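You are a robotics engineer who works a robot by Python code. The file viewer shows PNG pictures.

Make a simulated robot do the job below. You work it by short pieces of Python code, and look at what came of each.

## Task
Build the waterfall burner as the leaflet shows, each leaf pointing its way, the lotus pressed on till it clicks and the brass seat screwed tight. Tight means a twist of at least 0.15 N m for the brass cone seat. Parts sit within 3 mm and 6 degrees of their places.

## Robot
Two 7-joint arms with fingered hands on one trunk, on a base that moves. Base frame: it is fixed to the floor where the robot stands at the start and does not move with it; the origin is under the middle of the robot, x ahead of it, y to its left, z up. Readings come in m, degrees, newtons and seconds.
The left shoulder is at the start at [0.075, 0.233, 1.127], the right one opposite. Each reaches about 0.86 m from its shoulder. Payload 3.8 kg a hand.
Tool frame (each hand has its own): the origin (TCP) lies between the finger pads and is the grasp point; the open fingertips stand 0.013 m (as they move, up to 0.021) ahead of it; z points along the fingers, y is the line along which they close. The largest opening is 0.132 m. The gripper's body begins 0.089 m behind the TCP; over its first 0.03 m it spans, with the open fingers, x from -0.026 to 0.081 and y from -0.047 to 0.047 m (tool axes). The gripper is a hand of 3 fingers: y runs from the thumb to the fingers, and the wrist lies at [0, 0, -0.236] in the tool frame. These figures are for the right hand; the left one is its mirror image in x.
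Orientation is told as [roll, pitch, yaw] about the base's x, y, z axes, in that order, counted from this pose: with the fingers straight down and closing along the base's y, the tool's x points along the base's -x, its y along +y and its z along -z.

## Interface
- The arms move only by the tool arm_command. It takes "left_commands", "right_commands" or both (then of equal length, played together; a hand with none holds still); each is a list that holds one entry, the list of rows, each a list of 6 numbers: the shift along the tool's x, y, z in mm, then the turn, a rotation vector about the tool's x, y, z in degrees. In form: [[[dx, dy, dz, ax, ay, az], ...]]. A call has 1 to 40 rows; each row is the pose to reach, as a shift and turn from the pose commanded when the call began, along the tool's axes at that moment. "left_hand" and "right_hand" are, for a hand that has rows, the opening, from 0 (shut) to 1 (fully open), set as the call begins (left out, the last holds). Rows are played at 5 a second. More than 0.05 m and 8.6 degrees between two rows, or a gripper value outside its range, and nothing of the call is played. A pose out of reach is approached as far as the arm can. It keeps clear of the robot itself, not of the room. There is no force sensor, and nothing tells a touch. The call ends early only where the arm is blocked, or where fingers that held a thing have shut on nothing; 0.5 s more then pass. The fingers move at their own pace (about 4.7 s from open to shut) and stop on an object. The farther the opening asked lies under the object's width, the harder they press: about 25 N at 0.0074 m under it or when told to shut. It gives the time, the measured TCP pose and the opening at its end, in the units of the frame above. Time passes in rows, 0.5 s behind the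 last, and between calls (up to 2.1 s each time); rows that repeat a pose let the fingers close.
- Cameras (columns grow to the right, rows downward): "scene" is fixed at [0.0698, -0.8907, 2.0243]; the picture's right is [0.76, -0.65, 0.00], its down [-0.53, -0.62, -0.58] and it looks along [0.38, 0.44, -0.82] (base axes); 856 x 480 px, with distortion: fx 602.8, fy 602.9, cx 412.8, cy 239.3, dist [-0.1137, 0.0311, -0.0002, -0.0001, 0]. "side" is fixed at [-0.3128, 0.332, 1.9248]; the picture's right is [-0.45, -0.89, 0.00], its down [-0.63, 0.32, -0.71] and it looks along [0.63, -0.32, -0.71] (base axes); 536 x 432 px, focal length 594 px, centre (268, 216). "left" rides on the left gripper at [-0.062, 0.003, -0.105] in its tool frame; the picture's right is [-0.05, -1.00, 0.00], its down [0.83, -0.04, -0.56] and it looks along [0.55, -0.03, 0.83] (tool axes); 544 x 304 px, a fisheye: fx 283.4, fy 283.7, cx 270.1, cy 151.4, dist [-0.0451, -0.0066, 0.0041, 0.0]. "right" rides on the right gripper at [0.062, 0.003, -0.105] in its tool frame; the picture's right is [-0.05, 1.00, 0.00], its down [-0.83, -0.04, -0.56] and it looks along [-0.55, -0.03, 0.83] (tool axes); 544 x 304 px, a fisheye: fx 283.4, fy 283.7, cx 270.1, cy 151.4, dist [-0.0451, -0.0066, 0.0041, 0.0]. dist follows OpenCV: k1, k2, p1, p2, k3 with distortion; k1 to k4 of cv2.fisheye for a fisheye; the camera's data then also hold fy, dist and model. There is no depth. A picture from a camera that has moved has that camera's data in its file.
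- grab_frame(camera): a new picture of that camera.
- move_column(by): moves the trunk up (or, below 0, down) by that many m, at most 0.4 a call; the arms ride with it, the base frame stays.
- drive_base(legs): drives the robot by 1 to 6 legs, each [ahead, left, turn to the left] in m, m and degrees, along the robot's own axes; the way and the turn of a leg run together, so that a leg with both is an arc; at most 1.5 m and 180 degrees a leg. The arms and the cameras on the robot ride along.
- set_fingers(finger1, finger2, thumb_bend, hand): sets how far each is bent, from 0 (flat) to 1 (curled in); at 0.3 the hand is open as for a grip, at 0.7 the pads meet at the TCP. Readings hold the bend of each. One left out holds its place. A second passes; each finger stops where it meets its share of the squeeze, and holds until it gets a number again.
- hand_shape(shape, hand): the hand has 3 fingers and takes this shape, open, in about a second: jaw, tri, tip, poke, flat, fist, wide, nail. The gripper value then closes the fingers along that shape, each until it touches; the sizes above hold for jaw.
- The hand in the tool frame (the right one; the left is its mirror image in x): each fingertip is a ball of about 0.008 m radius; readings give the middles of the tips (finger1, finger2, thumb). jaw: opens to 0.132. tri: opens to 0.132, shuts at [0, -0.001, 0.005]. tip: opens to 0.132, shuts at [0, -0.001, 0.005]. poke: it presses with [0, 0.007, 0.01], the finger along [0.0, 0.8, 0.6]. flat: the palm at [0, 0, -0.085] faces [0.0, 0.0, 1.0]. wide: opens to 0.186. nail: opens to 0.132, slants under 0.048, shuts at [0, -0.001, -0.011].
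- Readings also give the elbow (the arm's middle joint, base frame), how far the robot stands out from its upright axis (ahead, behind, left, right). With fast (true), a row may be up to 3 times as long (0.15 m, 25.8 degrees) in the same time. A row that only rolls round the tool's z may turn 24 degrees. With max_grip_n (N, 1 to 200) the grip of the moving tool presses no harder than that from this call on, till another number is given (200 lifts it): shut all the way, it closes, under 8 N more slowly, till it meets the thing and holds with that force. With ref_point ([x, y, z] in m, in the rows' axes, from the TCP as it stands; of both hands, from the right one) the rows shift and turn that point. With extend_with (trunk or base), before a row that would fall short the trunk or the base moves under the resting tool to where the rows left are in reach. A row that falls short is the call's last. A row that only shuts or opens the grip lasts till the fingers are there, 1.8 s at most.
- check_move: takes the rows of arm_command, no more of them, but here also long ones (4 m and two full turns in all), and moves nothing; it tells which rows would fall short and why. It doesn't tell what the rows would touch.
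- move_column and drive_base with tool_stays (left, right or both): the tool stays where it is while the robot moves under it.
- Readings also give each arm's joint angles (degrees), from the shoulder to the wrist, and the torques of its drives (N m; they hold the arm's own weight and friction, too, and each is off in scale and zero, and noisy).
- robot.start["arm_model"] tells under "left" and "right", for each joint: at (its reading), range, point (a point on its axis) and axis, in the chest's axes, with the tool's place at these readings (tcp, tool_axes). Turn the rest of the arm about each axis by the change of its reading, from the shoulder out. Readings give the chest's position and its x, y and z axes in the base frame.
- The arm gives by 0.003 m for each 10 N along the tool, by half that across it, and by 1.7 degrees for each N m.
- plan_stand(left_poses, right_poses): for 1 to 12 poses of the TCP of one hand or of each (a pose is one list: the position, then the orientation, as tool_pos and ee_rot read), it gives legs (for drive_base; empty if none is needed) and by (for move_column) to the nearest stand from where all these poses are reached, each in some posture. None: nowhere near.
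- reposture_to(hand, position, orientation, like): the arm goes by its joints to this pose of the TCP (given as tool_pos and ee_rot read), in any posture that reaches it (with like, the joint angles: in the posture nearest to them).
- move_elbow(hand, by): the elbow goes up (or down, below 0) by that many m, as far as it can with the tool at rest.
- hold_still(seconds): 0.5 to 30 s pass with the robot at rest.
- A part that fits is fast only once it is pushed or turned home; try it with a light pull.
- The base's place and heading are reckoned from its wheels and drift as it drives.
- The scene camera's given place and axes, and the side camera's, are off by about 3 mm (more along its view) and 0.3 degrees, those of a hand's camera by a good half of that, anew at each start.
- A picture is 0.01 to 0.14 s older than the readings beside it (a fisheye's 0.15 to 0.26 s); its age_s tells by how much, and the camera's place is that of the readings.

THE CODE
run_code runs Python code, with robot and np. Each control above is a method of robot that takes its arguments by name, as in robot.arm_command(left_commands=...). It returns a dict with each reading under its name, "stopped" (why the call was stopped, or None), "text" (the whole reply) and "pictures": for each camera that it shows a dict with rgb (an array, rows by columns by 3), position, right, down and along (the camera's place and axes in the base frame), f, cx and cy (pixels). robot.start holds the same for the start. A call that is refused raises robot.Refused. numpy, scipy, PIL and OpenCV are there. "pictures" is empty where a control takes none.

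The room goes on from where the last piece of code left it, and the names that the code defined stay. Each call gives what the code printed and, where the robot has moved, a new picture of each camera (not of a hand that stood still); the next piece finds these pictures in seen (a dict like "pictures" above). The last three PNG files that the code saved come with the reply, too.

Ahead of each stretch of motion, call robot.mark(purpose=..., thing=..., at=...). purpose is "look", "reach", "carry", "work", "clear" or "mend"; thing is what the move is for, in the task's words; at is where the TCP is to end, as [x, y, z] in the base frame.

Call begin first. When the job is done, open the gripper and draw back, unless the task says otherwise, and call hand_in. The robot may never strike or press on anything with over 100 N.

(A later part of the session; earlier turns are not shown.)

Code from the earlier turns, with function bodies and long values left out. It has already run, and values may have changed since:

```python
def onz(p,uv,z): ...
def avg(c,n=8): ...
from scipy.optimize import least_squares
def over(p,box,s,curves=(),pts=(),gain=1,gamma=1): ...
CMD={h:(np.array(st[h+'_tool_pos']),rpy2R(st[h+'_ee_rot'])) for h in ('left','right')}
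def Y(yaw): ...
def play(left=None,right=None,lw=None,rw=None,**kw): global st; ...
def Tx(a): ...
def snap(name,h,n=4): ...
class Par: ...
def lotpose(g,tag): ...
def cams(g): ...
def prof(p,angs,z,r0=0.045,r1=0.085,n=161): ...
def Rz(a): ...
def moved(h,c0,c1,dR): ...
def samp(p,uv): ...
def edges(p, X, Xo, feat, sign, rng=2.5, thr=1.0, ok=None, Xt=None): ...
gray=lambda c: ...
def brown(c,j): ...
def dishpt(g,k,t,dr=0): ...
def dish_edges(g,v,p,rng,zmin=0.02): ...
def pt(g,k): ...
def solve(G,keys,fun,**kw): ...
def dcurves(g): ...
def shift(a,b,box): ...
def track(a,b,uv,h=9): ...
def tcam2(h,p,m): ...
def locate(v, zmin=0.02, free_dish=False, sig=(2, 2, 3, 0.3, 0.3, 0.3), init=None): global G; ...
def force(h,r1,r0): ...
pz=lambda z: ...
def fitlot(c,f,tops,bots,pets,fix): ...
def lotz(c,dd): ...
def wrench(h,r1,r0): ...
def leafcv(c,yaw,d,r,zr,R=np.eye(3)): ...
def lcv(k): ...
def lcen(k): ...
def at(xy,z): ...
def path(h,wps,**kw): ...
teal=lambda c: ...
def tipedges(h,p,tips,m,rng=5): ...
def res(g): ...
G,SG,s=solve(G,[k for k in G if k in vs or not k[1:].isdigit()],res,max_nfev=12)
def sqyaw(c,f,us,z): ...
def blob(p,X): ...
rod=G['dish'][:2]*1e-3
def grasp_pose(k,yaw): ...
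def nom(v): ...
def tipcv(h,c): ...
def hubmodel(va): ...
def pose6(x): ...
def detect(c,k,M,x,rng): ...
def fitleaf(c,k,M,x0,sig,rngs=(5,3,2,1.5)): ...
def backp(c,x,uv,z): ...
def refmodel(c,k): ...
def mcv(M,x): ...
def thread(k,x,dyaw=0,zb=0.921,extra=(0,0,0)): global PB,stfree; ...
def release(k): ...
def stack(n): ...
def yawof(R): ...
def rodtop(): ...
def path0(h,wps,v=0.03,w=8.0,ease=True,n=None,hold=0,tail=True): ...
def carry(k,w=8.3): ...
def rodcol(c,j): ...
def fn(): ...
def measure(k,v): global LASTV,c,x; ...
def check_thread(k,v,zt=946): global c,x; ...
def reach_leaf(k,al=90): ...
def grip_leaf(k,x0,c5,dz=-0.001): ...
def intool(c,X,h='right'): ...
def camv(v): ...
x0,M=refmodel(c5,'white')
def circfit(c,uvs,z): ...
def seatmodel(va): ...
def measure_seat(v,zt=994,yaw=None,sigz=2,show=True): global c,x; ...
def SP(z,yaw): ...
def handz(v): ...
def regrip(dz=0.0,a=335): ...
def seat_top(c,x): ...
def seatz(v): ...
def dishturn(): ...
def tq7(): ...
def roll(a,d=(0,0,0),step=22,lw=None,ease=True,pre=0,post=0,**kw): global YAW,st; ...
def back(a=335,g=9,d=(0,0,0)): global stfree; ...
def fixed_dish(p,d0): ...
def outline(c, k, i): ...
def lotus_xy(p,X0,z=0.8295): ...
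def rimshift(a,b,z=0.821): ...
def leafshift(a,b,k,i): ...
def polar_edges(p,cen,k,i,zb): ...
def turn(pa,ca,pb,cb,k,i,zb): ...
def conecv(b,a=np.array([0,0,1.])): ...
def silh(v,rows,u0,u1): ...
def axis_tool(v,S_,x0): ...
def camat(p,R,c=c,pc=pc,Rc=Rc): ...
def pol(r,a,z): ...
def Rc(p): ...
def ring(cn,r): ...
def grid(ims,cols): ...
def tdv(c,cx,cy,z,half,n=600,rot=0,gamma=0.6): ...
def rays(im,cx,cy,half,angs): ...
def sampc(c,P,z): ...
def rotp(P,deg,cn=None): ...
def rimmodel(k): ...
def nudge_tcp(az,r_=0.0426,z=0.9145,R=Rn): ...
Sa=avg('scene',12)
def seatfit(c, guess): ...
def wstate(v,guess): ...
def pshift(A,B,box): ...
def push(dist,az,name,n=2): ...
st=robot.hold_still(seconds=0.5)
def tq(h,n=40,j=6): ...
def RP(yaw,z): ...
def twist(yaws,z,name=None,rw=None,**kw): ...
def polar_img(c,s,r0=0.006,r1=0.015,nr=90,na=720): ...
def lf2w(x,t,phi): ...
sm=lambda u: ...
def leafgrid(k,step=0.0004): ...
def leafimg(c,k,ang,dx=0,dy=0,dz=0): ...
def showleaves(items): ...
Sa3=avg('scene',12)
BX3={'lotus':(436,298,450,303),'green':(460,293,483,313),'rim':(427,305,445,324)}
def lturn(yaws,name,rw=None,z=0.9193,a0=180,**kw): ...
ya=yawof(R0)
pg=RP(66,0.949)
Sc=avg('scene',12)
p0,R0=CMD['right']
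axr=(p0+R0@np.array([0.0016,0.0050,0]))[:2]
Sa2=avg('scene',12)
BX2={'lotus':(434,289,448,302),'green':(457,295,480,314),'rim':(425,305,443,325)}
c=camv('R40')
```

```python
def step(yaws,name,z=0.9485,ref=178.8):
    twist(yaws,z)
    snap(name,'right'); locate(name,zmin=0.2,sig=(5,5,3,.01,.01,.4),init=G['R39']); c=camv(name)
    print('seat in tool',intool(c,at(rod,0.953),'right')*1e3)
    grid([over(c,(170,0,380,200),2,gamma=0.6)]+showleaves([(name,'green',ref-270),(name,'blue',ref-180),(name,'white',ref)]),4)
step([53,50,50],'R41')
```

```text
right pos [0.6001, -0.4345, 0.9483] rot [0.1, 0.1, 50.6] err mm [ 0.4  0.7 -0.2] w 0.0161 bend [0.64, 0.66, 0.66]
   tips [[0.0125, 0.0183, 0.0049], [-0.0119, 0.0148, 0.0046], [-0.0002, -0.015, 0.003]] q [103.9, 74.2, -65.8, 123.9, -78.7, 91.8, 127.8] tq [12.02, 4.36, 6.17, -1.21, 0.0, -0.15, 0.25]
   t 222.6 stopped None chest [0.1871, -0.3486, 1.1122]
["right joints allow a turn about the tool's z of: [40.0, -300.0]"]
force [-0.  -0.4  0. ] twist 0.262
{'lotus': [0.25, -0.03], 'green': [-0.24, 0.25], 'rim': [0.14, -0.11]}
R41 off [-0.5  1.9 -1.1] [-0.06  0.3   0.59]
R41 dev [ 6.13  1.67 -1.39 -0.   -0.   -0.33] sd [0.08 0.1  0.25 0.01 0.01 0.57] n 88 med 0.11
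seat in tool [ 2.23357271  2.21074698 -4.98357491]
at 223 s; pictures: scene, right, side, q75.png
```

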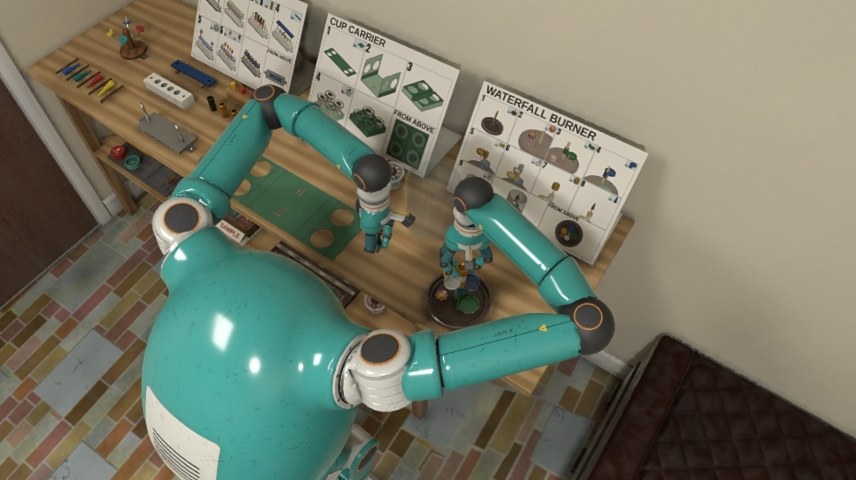

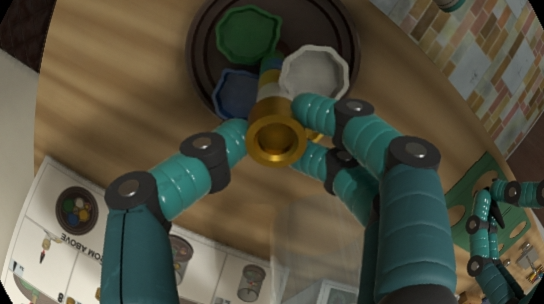

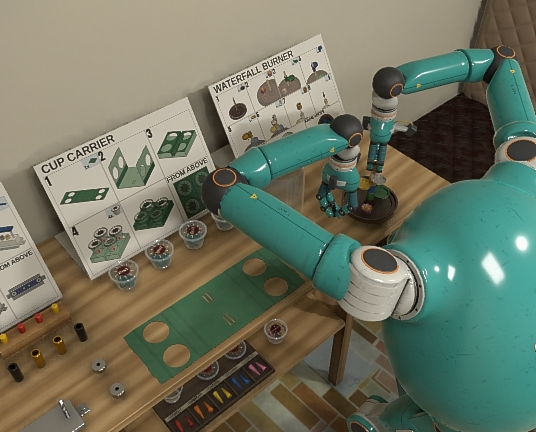

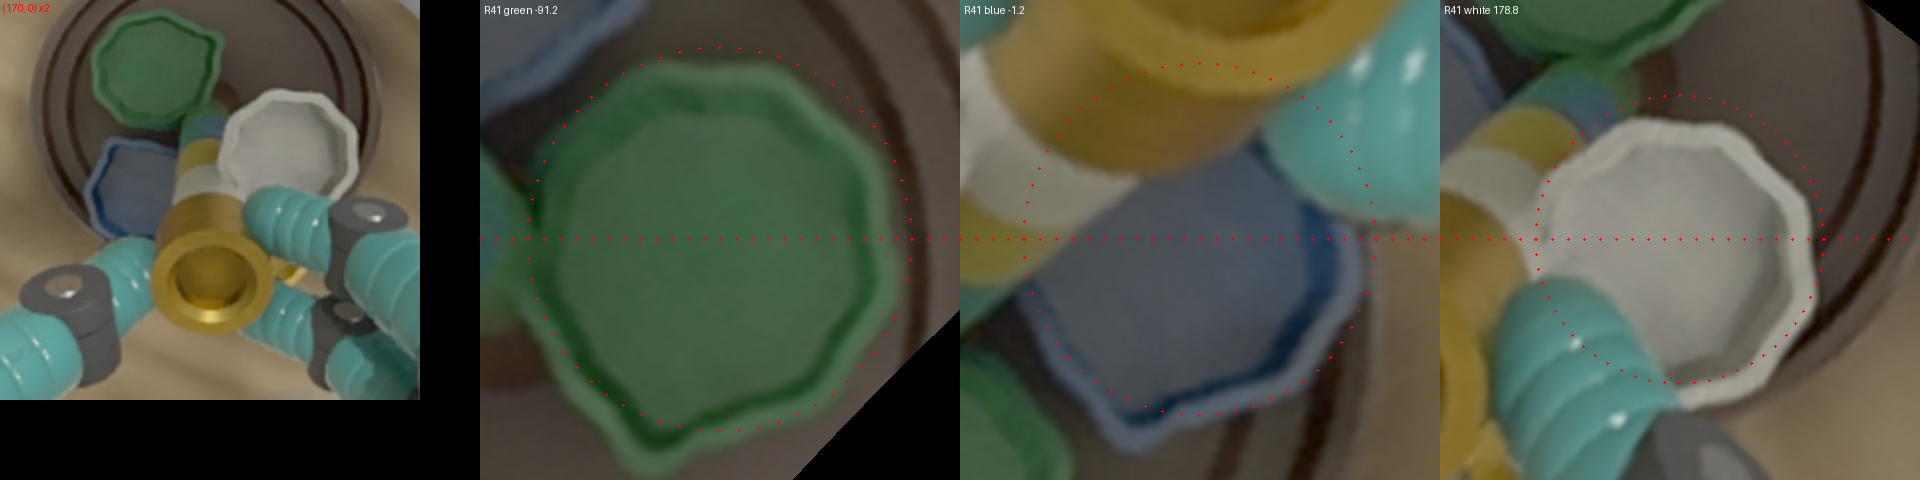

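```python
step([47.5,45,45],'R42')
```

```text
right pos [0.5996, -0.4348, 0.9487] rot [0.2, 0.3, 45.5] err mm [0.  0.6 0.2] w 0.0161 bend [0.64, 0.66, 0.66]
   tips [[0.0125, 0.0183, 0.0049], [-0.0119, 0.0148, 0.0046], [-0.0002, -0.015, 0.003]] q [104.0, 74.4, -66.0, 123.9, -78.4, 91.7, 132.7] tq [11.72, 3.16, 6.31, -1.58, -0.26, -0.32, 0.19]
   t 223.2 stopped None chest [0.1871, -0.3487, 1.1122]
["right joints allow a turn about the tool's z of: [40.0, -300.0]"]
force [-1.1 -1.3  1. ] twist 0.202
{'lotus': [0.46, -1.22], 'green': [-1.4, 1.28], 'rim': [0.0, 0.25]}
R42 off [-0.  -0.4 -1.3] [-0.07  0.39  0.59]
R42 dev [ 5.1   1.18 -1.17 -0.   -0.   -0.02] sd [0.09 0.09 0.27 0.01 0.01 0.4 ] n 84 med 0.11
seat in tool [ 1.140374   1.7038565 -4.764196 ]
at 223 s; pictures: scene, right, side, q76.png
```

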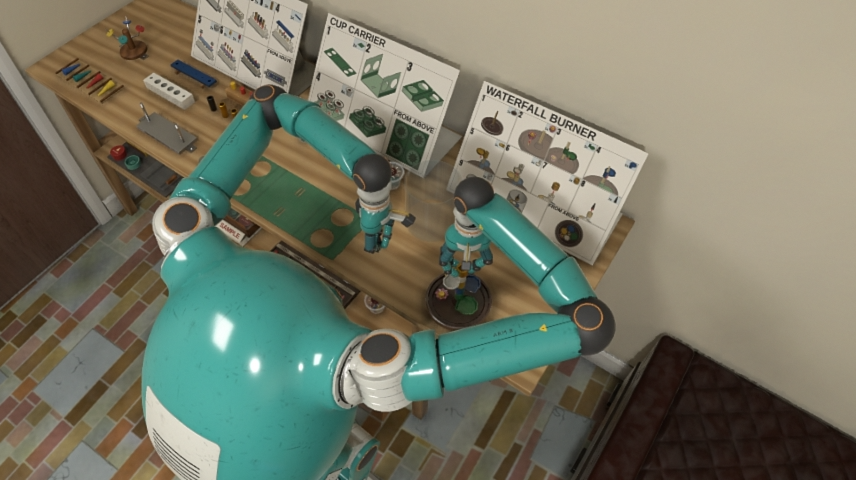

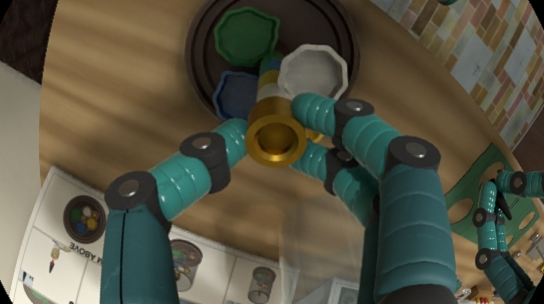

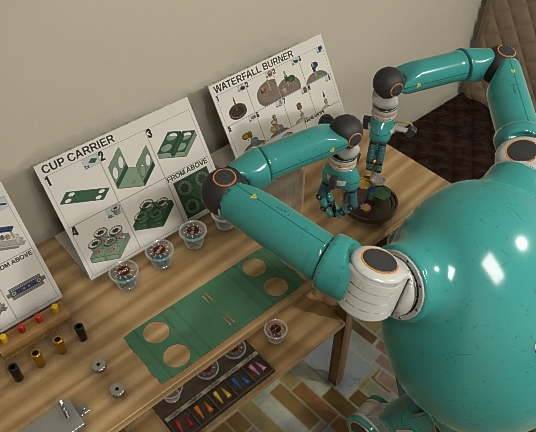

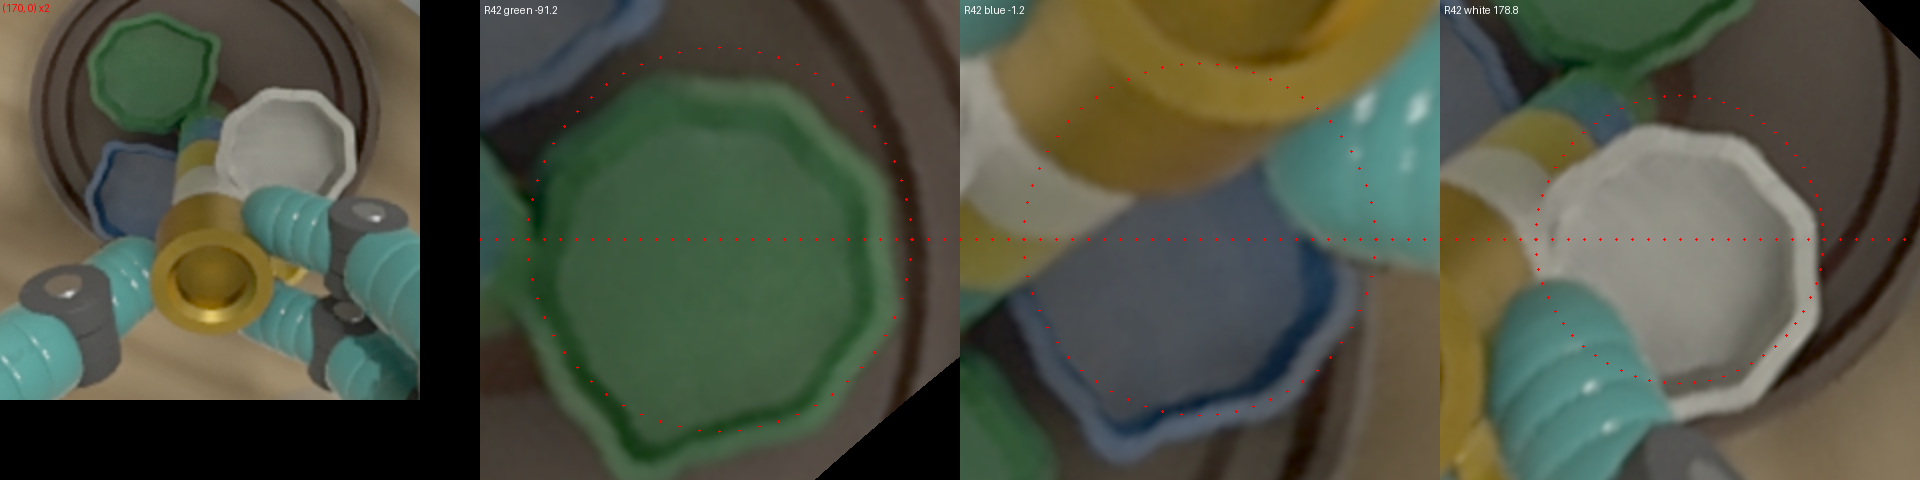

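```python
Sa2=avg('scene',12); BX2={'lotus':(434,288,448,301),'green':(456,296,479,315),'rim':(425,305,443,325)}
twist([45,45,42,38.5,36,35,35],0.9452,rw=0.0,max_grip_n=200)
name='R43'; ref=174.3
snap(name,'right'); locate(name,zmin=0.2,sig=(5,5,3,.01,.01,.4),init=G['R42']); c=camv(name)
print('seat in tool',intool(c,at(rod,0.953),'right')*1e3)
grid([over(c,(170,0,380,200),2,gamma=0.6)]+showleaves([(name,'green',ref-270),(name,'blue',ref-180),(name,'white',ref)])+[over(camv('R42'),(170,0,380,200),2,gamma=0.6)]+showleaves([('R42','green',ref-270),('R42','blue',ref-180),('R42','white',ref)]),4)
```

```text
right pos [0.5995, -0.4358, 0.9469] rot [0.2, 0.0, 35.7] err mm [ 0.2 -0.1  1.7] w 0.0163 bend [0.64, 0.66, 0.66]
   tips [[0.0125, 0.0183, 0.0049], [-0.012, 0.0142, 0.0036], [0.0001, -0.015, 0.0026]] q [103.8, 74.7, -66.1, 124.1, -78.6, 91.2, 142.2] tq [10.19, 3.25, 4.31, -2.31, -0.59, -0.26, 0.44]
   t 224.7 stopped None chest [0.1861, -0.3496, 1.1125]
["right joints allow a turn about the tool's z of: [30.0, -310.0]"]
force [-2.7 -0.9  7. ] twist 0.452
{'lotus': [0.0, -0.03], 'green': [-0.01, -0.02], 'rim': [0.01, 0.0]}
R43 off [-0.4  1.   1.6] [0.25 0.26 0.87]
R43 dev [ 5.66  1.45  1.1  -0.   -0.   -0.06] sd [0.1  0.08 0.25 0.01 0.01 0.4 ] n 83 med 0.12
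seat in tool [ 1.66797148  1.71807193 -5.79539315]
at 225 s; pictures: scene, right, side, q77.png
```

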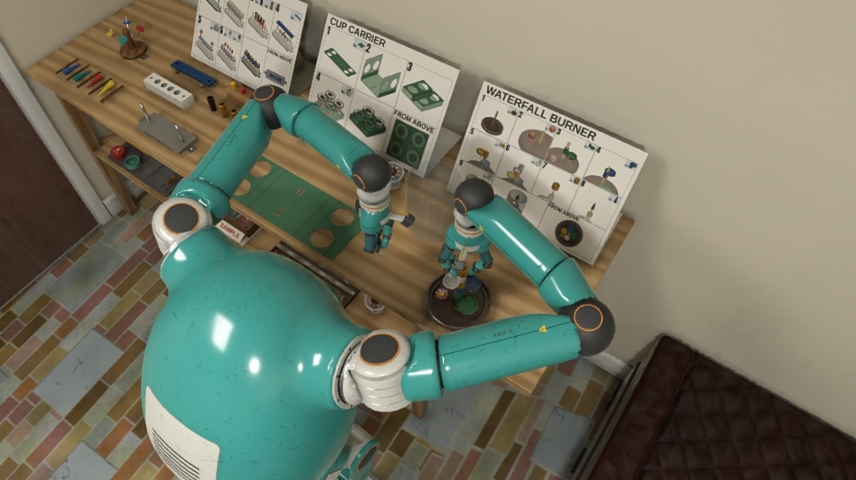

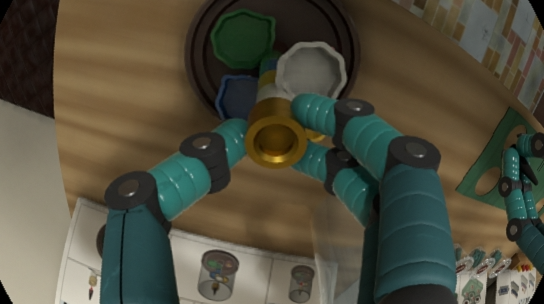

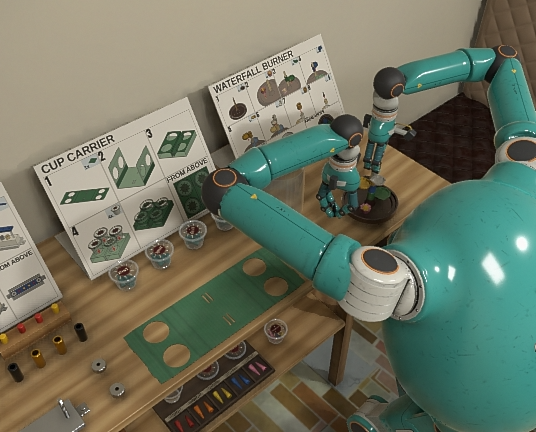

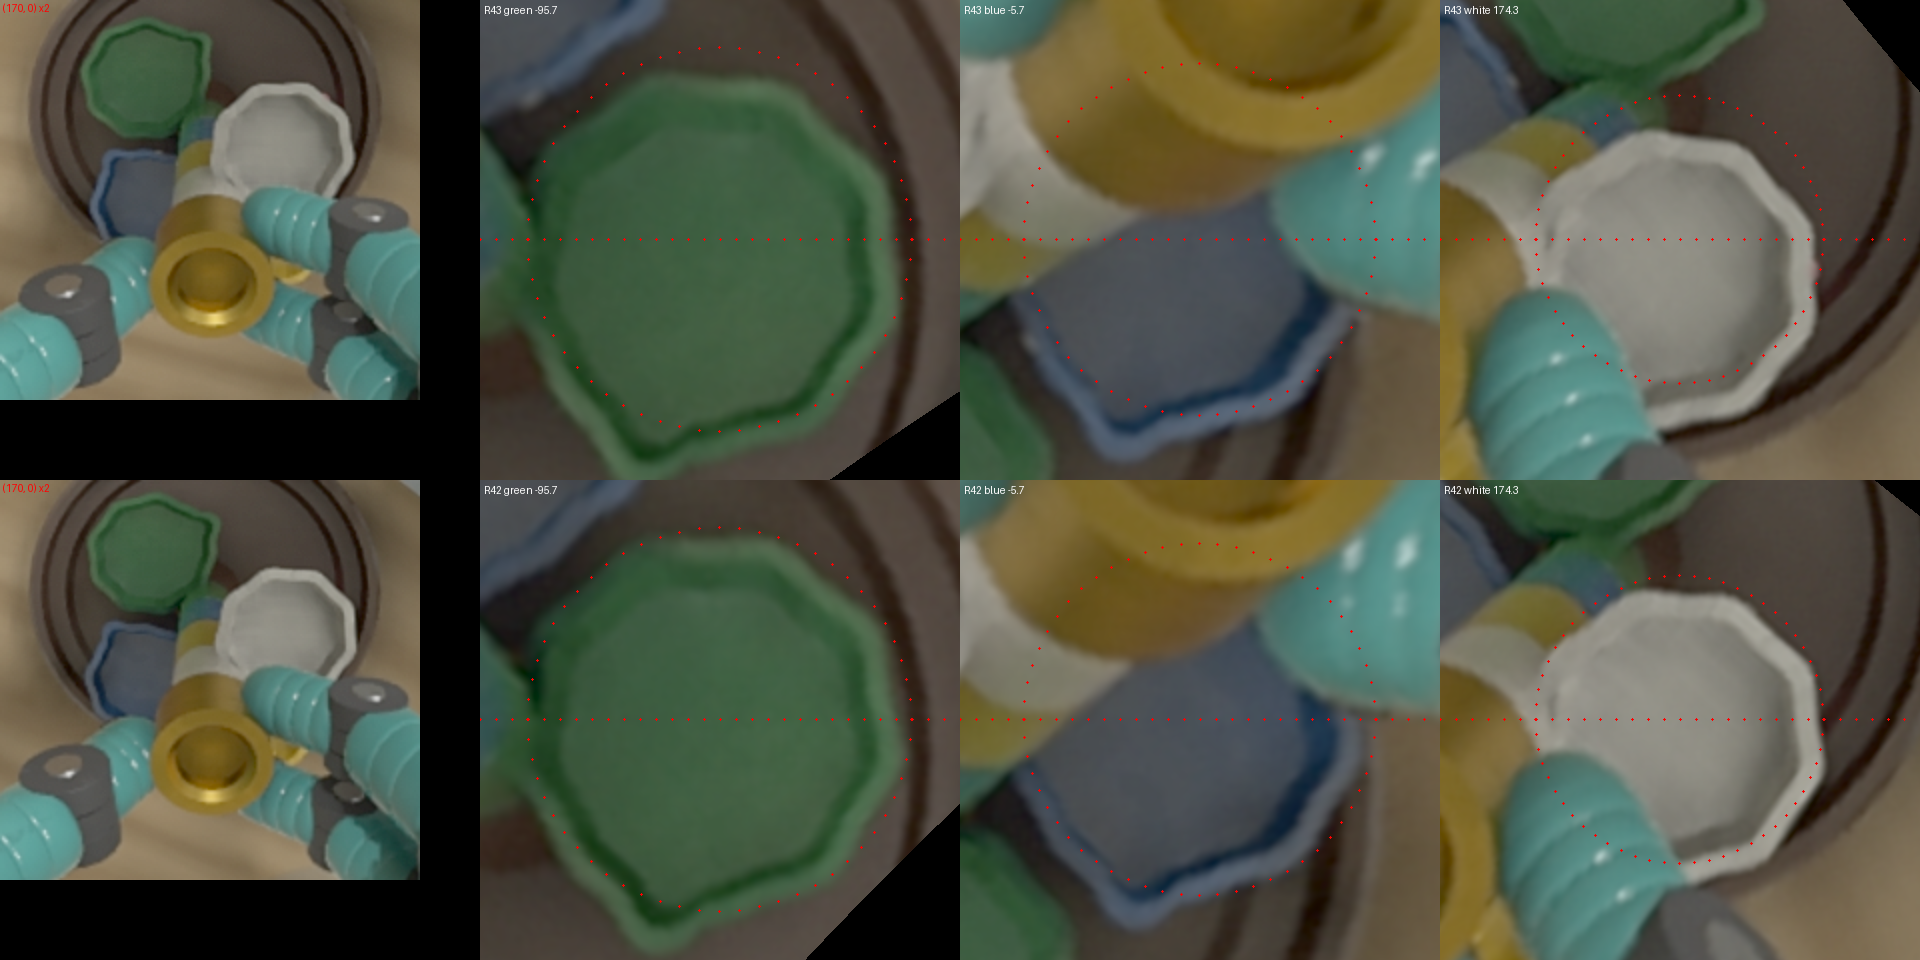

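```python
st=robot.hold_still(seconds=0.5); print(st['right_joint torques'],st['right_ee_rot'],st['right_fingertips'],st['time'])
Sc=avg('scene',12); print({k:pshift(Sa2,Sc,bx).tolist() for k,bx in BX2.items()})
name='R44'
snap(name,'right'); locate(name,zmin=0.2,sig=(5,5,3,.01,.01,.4),init=G['R43']); c=camv(name)
grid([over(c,(170,0,380,200),2,gamma=0.6)]+showleaves([(name,'green',ref-270),(name,'blue',ref-180),(name,'white',ref)])+[over(Sa2,(420,270,500,335),6,gamma=0.7),over(Sc,(420,270,500,335),6,gamma=0.7)],4)
```

```text
[9.96, 3.44, 4.43, -1.56, -0.37, 0.02, 0.3] [0.3, 0.0, 35.5] [[0.0121, 0.0187, 0.0052], [-0.012, 0.0142, 0.0036], [0.0001, -0.015, 0.0026]] 225.2
{'lotus': [0.01, -0.05], 'green': [-0.02, -0.01], 'rim': [-0.0, -0.0]}
R44 off [0.2 1.7 1.5] [0.33 0.23 0.59]
R44 dev [ 6.55  2.34  0.81 -0.   -0.   -0.09] sd [0.09 0.08 0.24 0.01 0.01 0.4 ] n 88 med 0.11
at 225 s; pictures: scene, side, q78.png
```

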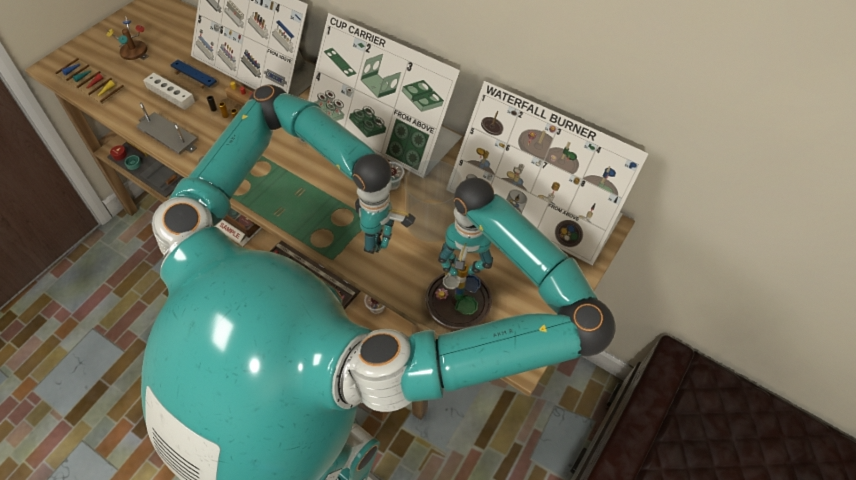

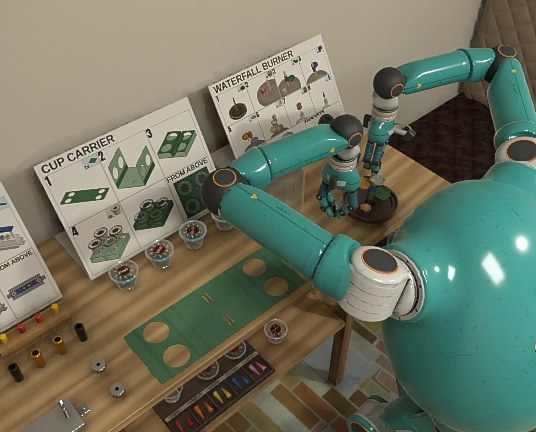

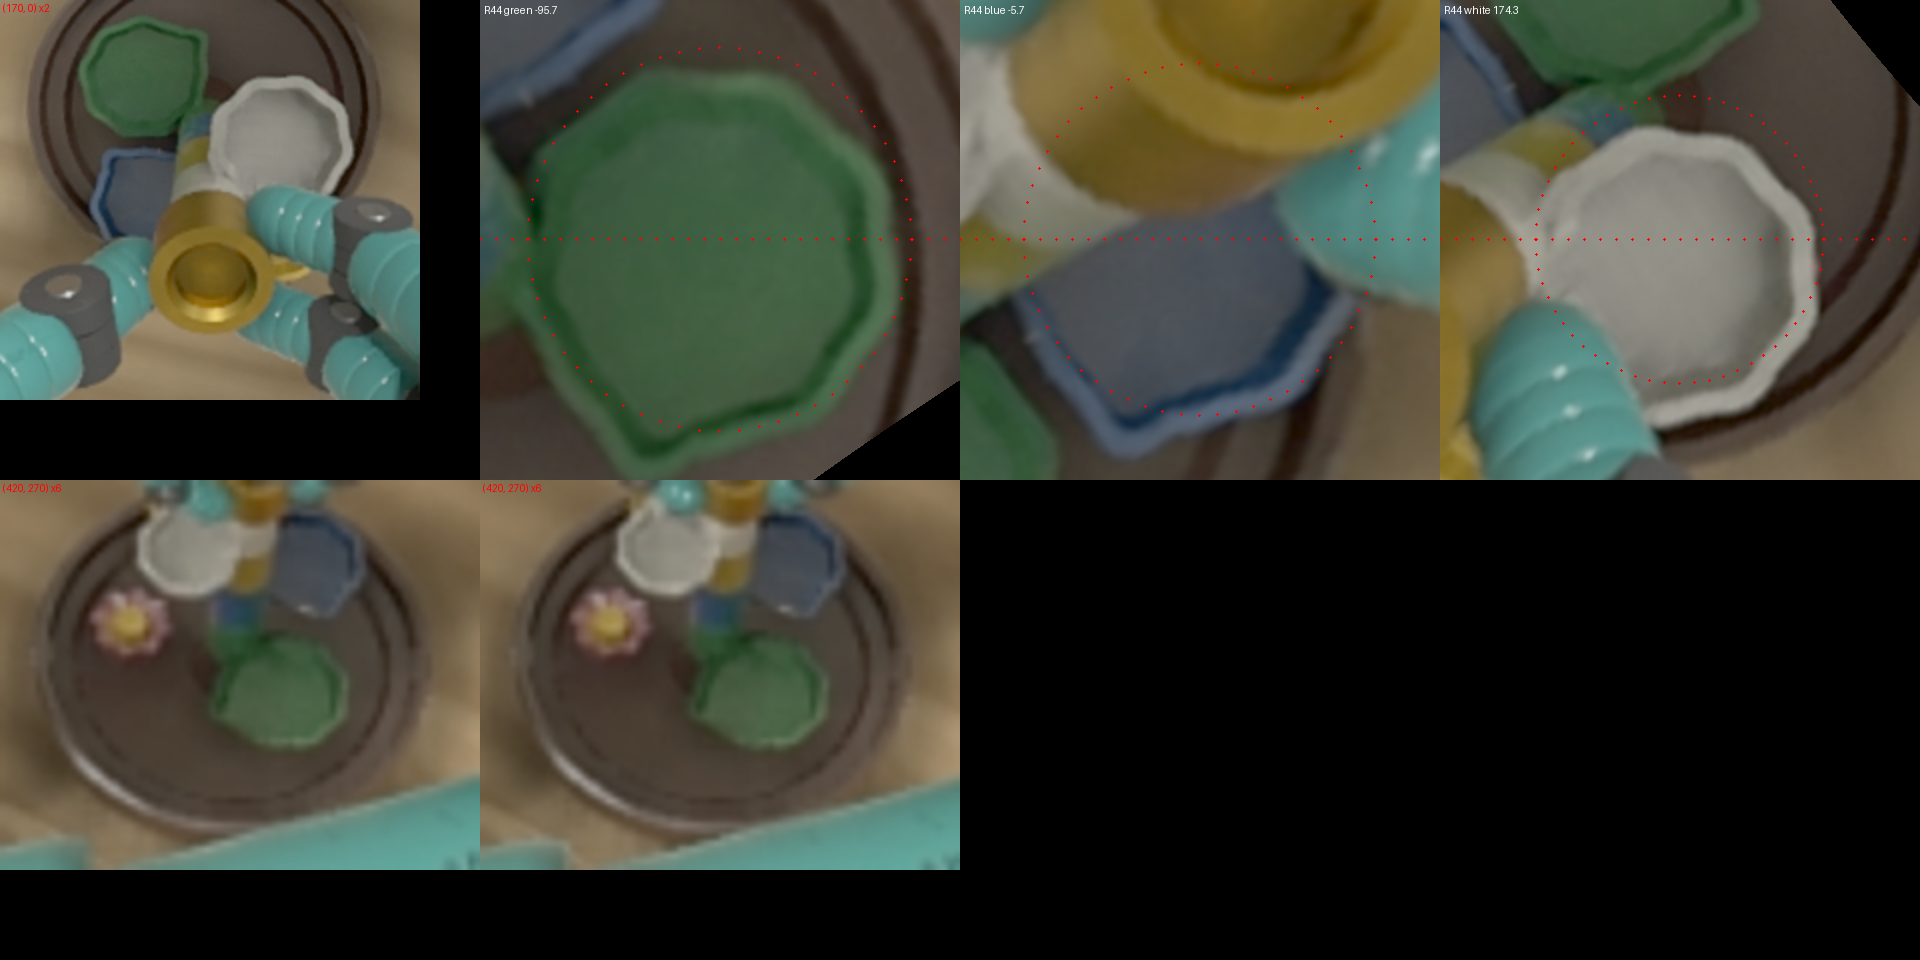

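```python
robot.mark(purpose='clear',thing='brass seat',at=[float(v) for v in RP(35.5,0.9475)[0]])
play(right=[RP(35.5,0.9475)]*4,rw=0.05)
Sc=avg('scene',16)
def reg(A,B,P,z,rot=0,cn=None):
    a=np.log(sampc(A,P,z)+8)
    def rs(q):
        Q=(rotp(P,rot,cn) if rot else P)+q[:2]/1e3
        return (np.log(sampc(B,Q,z).clip(0)+8)+q[2]-a).ravel()
    best=None
    for x0 in ([0.01,0.01,0],[-4,0.01,0],[-4,-3,0]):
        r_=least_squares(rs,np.array(x0,float)+np.r_[reg.g,0],loss='soft_l1',f_scale=0.08,diff_step=1e-3)
        if best is None or r_.cost<best.cost: best=r_
    return best.x[:2]
c0s=onz(Sa,[415+(1222-900)/7-0.5,245+372/7-0.5],0.82)[:2]; l0s=onz(Sa,[415+(1100-900)/7-0.5,245+358/7-0.5],0.83)[:2]
print(c0s,l0s,np.degrees(np.arctan2(*(l0s-c0s)[::-1])),np.linalg.norm(l0s-c0s))
def dish_state(B,rot0=-17):
    Pr=np.array([c0s+r_*np.array([np.cos(a_),np.sin(a_)]) for r_ in np.arange(0.060,0.080,0.0015) for a_ in np.radians(np.r_[np.arange(125,225,3),np.arange(290,355,3)])])
    reg.g=np.zeros(2); dr_=reg(Sa,B,Pr,0.82)
    Pl=np.array([l0s+np.array([x_,y_]) for x_ in np.arange(-0.016,0.0161,0.0015) for y_ in np.arange(-0.016,0.0161,0.0015) if x_*x_+y_*y_<0.016**2])
    v0=39.6*np.array([np.cos(np.radians(146.6)),np.sin(np.radians(146.6))])
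    reg.g=dr_+39.6*np.array([np.cos(np.radians(146.6+rot0)),np.sin(np.radians(146.6+rot0))])-v0
    dl_=reg(Sa,B,Pl,0.83)
    v1=v0+dl_-dr_; az=np.degrees(np.arctan2(v1[1],v1[0])); print('dish shift',np.round(dr_,2),'lotus az',round(az,2),'r',round(np.linalg.norm(v1),2)); return az
az=dish_state(Sc); ref=az+45
name='R45'
snap(name,'right'); locate(name,zmin=0.2,sig=(5,5,3,.01,.01,.4),init=G['R43']); c=camv(name)
grid([over(c,(150,0,390,240),2,gamma=0.6)]+showleaves([(name,'green',ref-270),(name,'blue',ref-180),(name,'white',ref)]),4)
```

```text
right pos [0.5988, -0.4356, 0.9468] rot [-0.2, -0.1, 35.5] err mm [-0.6  0.1 -0.7] w 0.0508 bend [0.55, 0.55, 0.55]
   tips [[0.0124, 0.033, 0.0047], [-0.0123, 0.0339, 0.0044], [0.0003, -0.0339, 0.0044]] q [104.0, 74.6, -66.2, 124.5, -79.1, 91.3, 143.1] tq [11.7, 4.24, 6.15, -1.17, 0.05, 0.04, -0.03]
   t 226.4 stopped None chest [0.187, -0.3488, 1.1105]
["right joints allow a turn about the tool's z of: [30.0, -310.0]"]
[ 0.59873366 -0.44241614] [ 0.56782724 -0.41640167] 139.91210146801126 0.04039751495657297
dish shift [-7.77 -2.36] lotus az 128.39 r 39.51
R45 off [ 0.4 -0.  -1.1] [ 0.04 -0.13  0.07]
R45 dev [ 7.2   0.91 -1.78 -0.   -0.   -0.09] sd [0.1  0.08 0.25 0.01 0.01 0.41] n 91 med 0.15
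at 226 s; pictures: scene, right, side, q79.png
```

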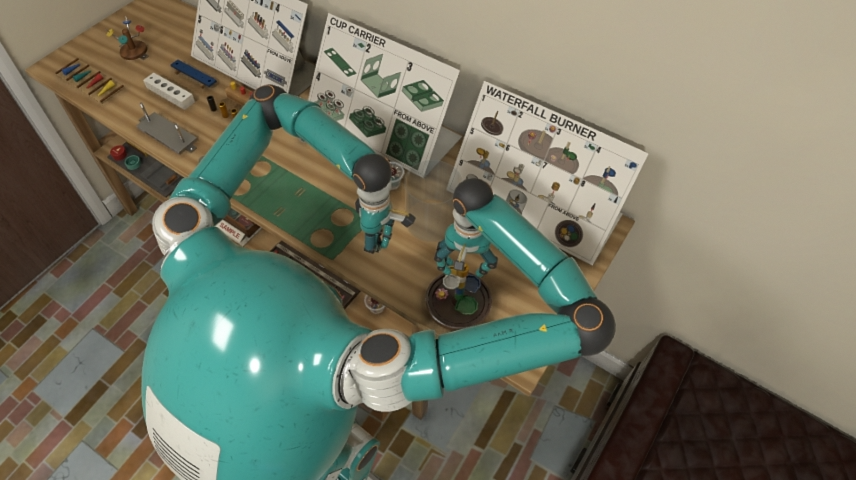

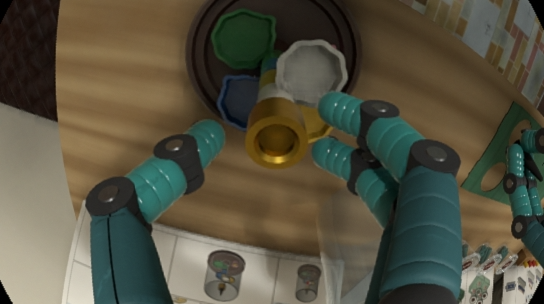

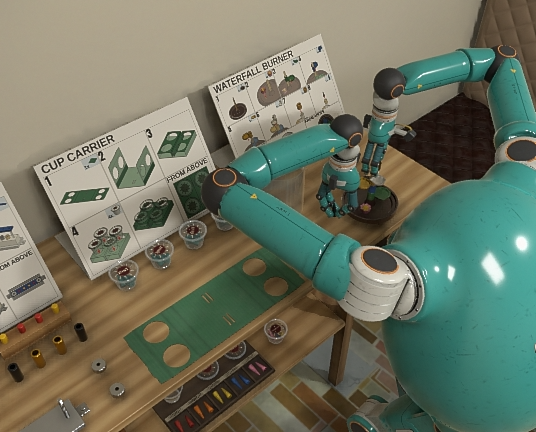

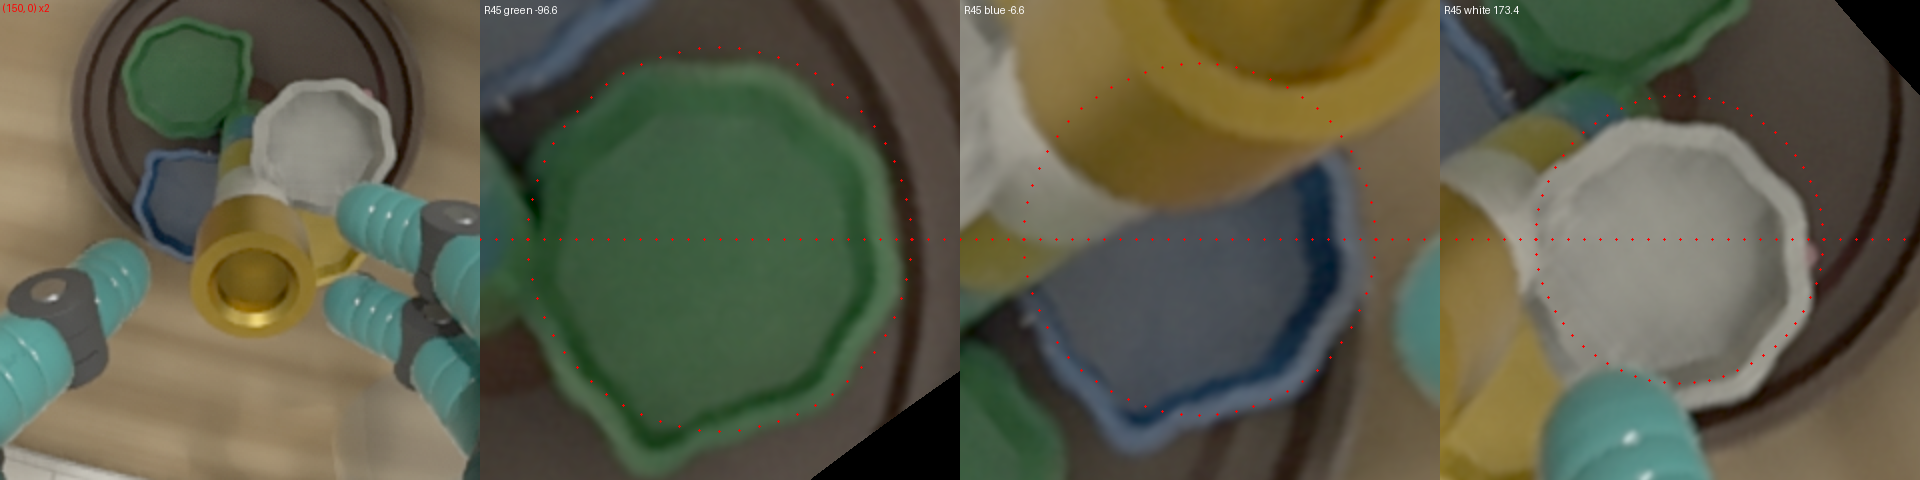

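```python
axr=np.array([0.5968,-0.4357]); NEST=np.array([-0.0008,-0.0161,0]); y0=72.6
pgl=RP(y0,0.9213); p0,R0=CMD['right']
poses=[]
for i in range(1,11):
    u=sm(i/6.0); w_=sm((i-3.5)/5.0)
    poses.append((np.r_[p0[:2]+(pgl[0][:2]-p0[:2])*u,p0[2]+(pgl[0][2]-p0[2])*w_],Y(35.5+(y0-35.5)*sm(i/7.0))))
robot.mark(purpose='mend',thing='white leaf',at=[float(v) for v in pgl[0]])
play(right=poses,rw=0.068); stfreeR=st
snap('R46','right'); locate('R46',zmin=0.2,sig=(5,5,3,.01,.01,.4),init=np.r_[(rod-axr)*1e3,-1,0,0,0]); c=camv('R46')
print('axis in tool',intool(c,at(rod,0.915),'right')*1e3)
xw,_=fitleaf(c,'white',M[-1:],np.r_[rod*1e3,931.2,0,0,167.6],np.array([1,1,.3,.01,.01,5]))
grid(showleaves([('R46','lotus',az),('R46','green',ref-270),('R46','blue',ref-180),('R46','white',ref)]),4)
```

```text
right pos [0.5796, -0.4318, 0.9209] rot [0.2, 0.1, 72.4] err mm [-1.6 -0.2 -0.4] w 0.0669 bend [0.5, 0.5, 0.5]
   tips [[0.0119, 0.0421, 0.0049], [-0.0121, 0.0411, 0.0043], [0.0004, -0.0432, 0.0046]] q [100.5, 73.2, -66.2, 128.3, -82.2, 89.7, 110.1] tq [11.41, 3.83, 6.09, -0.75, 0.03, -0.01, 0.04]
   t 228.5 stopped None chest [0.187, -0.3488, 1.1104]
["right joints allow a turn about the tool's z of: [60.0, -280.0]"]
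R46 off [-1.2  0.1 -0.6] [-0.02  0.29 -0.17]
R46 dev [ 5.32  0.51 -0.51 -0.   -0.    0.14] sd [0.05 0.14 0.17 0.01 0.01 0.43] n 120 med 0.11
axis in tool [ -2.36098622 -16.18327597   6.69186583]
white [ 601.38 -434.38  931.78    0.     -0.    168.96] [0.08 0.35 0.47 0.01 0.01 0.41] 46 0.19
at 229 s; pictures: scene, right, side, q80.png
```

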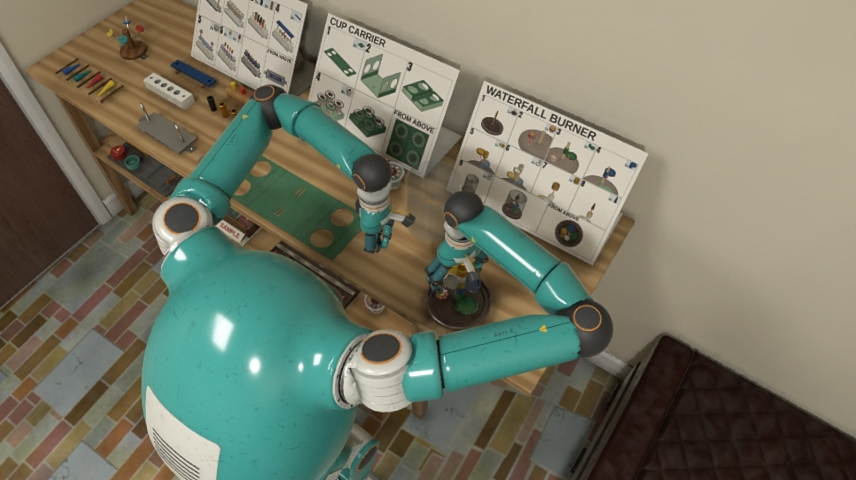

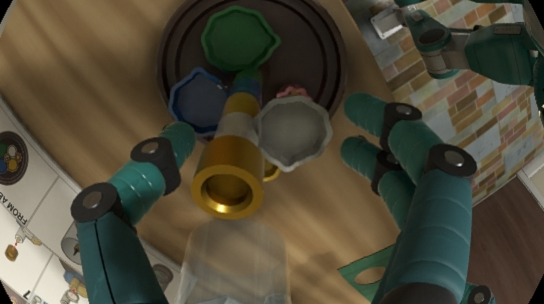

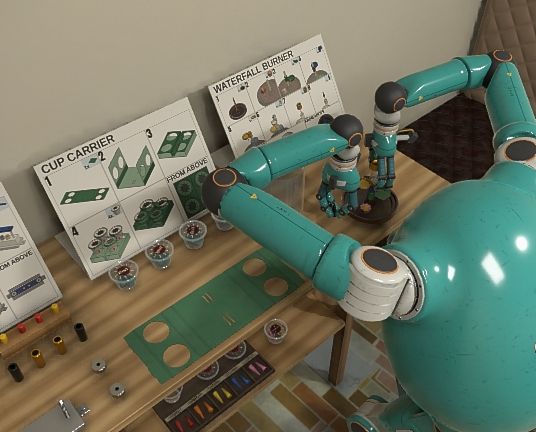

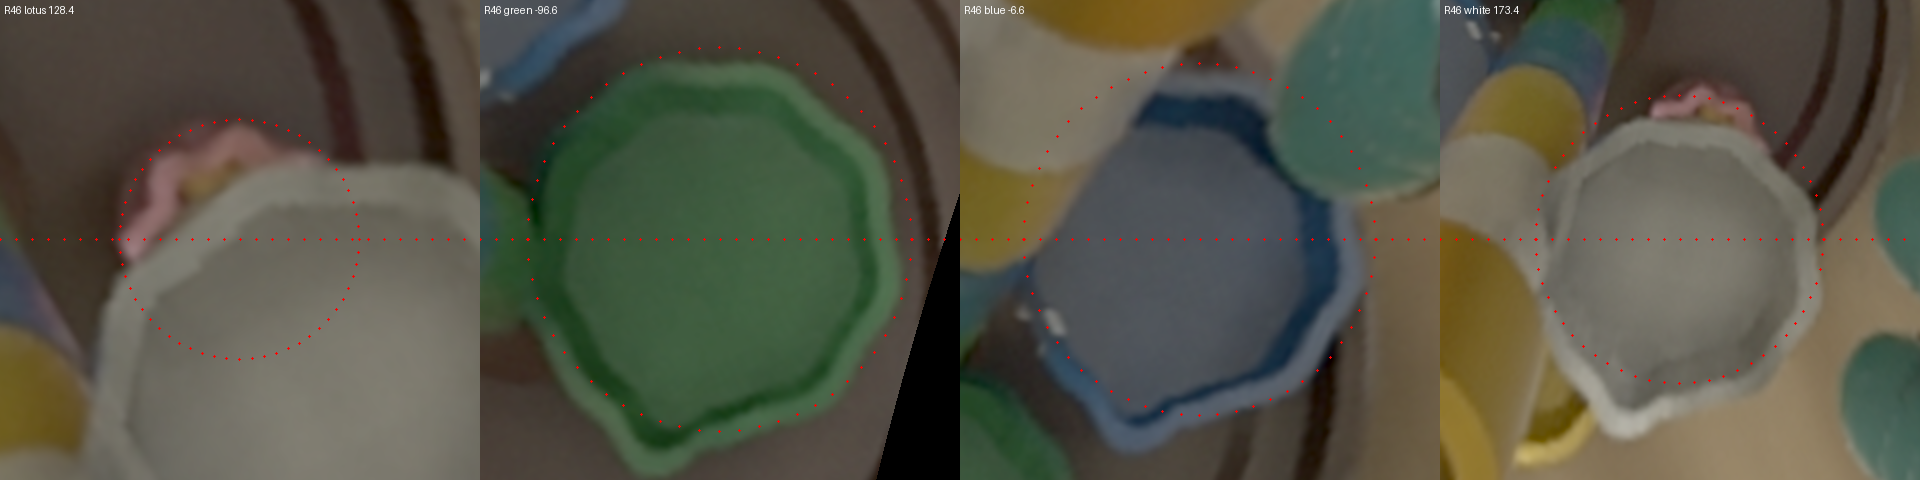

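```python
p0,R0=CMD['right']
axr=(p0+R0@np.array([-0.0022,-0.0160,0]))[:2]; print(axr)
Sa3=avg('scene',12); BX3={'lotus':(434,296,449,301),'green':(456,296,479,315),'rim':(425,305,443,325)}
G['R35']=G['R46'].copy()
robot.mark(purpose='mend',thing='white leaf',at=[float(v) for v in RP(y0,0.9208)[0]])
play(right=[RP(y0,0.9208)]*5,rw=0.0,max_grip_n=16)
xw=lturn([y0,y0+1.5,y0+3.3,y0+5,y0+5,y0+5],'R47',z=0.9193,a0=173)
grid(showleaves([('R47','lotus',az),('R47','green',ref-270),('R47','blue',ref-180),('R47','white',ref)]),4)
```

```text
[ 0.59712323 -0.43433416]
right pos [0.5824, -0.4307, 0.9218] rot [0.1, 0.1, 72.3] err mm [ 0.9 -0.4  1. ] w 0.0441 bend [0.56, 0.57, 0.57]
   tips [[0.0122, 0.0308, 0.0057], [-0.012, 0.0299, 0.0062], [0.0, -0.0301, 0.0034]] q [100.6, 72.9, -66.3, 128.0, -82.3, 89.8, 110.2] tq [11.71, 3.8, 5.92, -0.68, 0.13, -0.09, 0.0]
   t 230.0 stopped None chest [0.1872, -0.3488, 1.1103]
["right joints allow a turn about the tool's z of: [60.0, -280.0]"]
right pos [0.5811, -0.4312, 0.9201] rot [-0.2, 0.1, 77.2] err mm [-0.1  0.5  0.8] w 0.0436 bend [0.56, 0.58, 0.57]
   tips [[0.0122, 0.0308, 0.0057], [-0.0113, 0.0293, 0.0051], [0.0, -0.0301, 0.0034]] q [100.2, 73.0, -66.0, 128.3, -82.7, 89.9, 105.6] tq [10.79, 3.49, 5.23, -0.6, 0.03, -0.18, -0.21]
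   t 231.3 stopped None chest [0.1869, -0.3489, 1.1104]
["right joints allow a turn about the tool's z of: [60.0, -270.0]"]
force [ 0.  -0.7  3.2] twist -0.198
{'lotus': [0.05, -0.03], 'green': [0.31, -0.21], 'rim': [-0.01, -0.0]}
R47 off [0.4 0.  0.4] [-0.18 -0.18 -0.4 ]
R47 dev [ 6.85  1.31 -0.38 -0.   -0.01 -0.24] sd [0.06 0.15 0.2  0.01 0.01 0.5 ] n 99 med 0.09
axis in tool [  0.07317772 -14.97221064   4.82548243]
white [ 602.   -434.32  931.2     0.     -0.    172.  ] [0.07 0.25 0.26 0.01 0.01 0.39] 42 0.19
at 231 s; pictures: scene, right, side, q81.png
```

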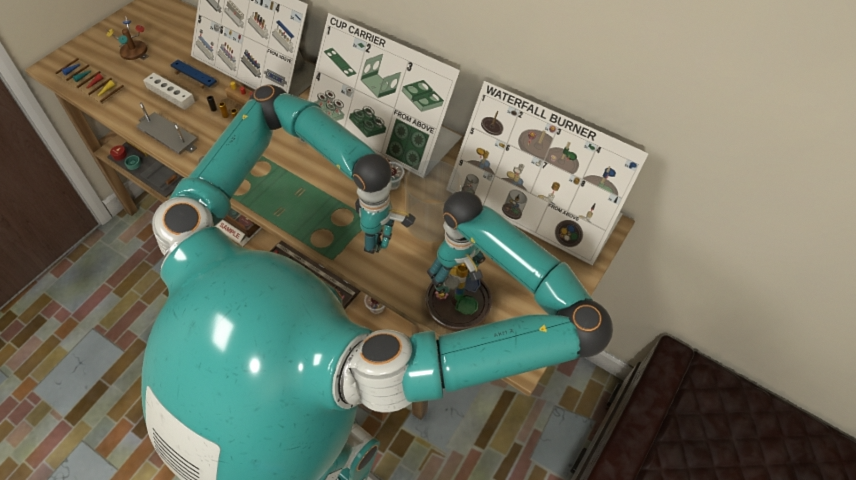

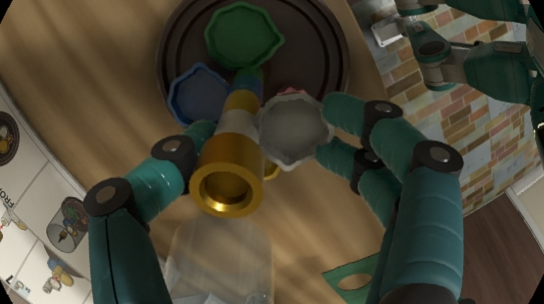

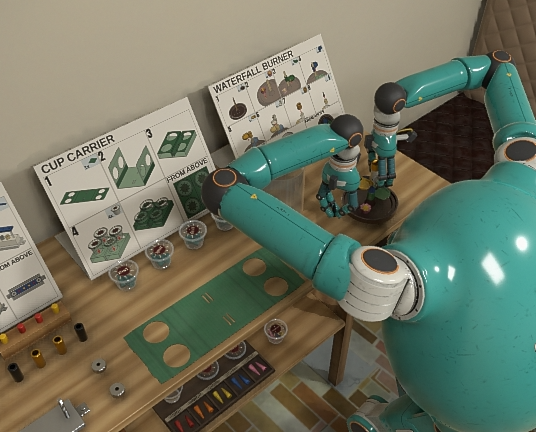

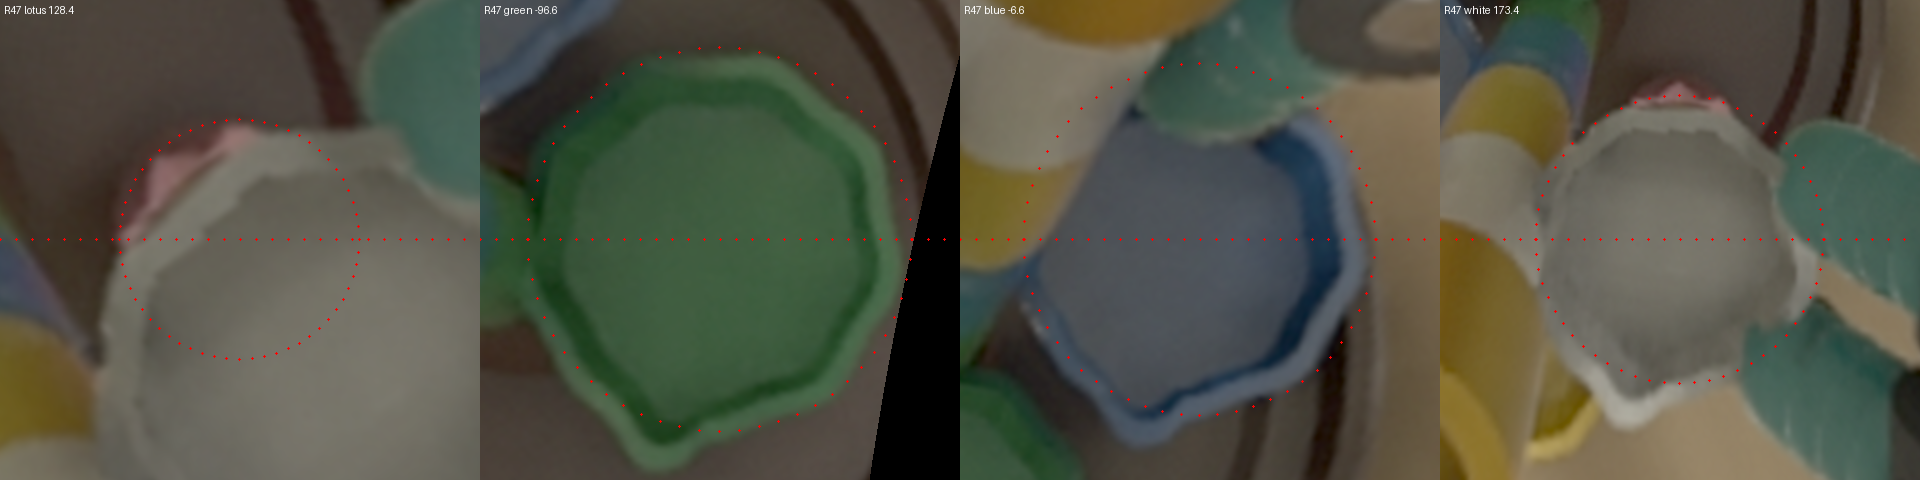

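```python
xw=lturn([y0+6.7,y0+8.5,y0+10,y0+10,y0+10],'R48',z=0.9193,a0=177)
grid(showleaves([('R48','lotus',az),('R48','green',ref-270),('R48','blue',ref-180),('R48','white',ref)]),4)
```

```text
right pos [0.5815, -0.4318, 0.92] rot [0.1, -0.4, 81.7] err mm [0.4 1.3 0.7] w 0.0436 bend [0.56, 0.57, 0.57]
   tips [[0.0122, 0.0308, 0.0057], [-0.0113, 0.0293, 0.0051], [0.0, -0.0301, 0.0034]] q [99.7, 73.6, -65.5, 128.6, -82.7, 89.5, 100.6] tq [10.61, 4.05, 5.08, -0.26, 0.13, 0.67, -0.25]
   t 232.4 stopped None chest [0.1869, -0.3485, 1.1104]
["right joints allow a turn about the tool's z of: [70.0, -270.0]"]
force [0.4 2.8 1.7] twist -0.238
{'lotus': [0.08, -0.02], 'green': [0.46, -0.24], 'rim': [0.03, 0.02]}
R48 off [ 0.4  0.3 -0.2] [ 0.31  0.   -0.79]
R48 dev [ 6.55  2.25 -0.52 -0.   -0.   -0.26] sd [0.05 0.15 0.21 0.01 0.01 0.51] n 95 med 0.09
axis in tool [  0.85243699 -15.31950992   4.68440954]
white [ 601.66 -433.98  931.35    0.     -0.    176.17] [0.07 0.27 0.3  0.01 0.01 0.4 ] 38 0.16
at 232 s; pictures: scene, right, side, q82.png
```

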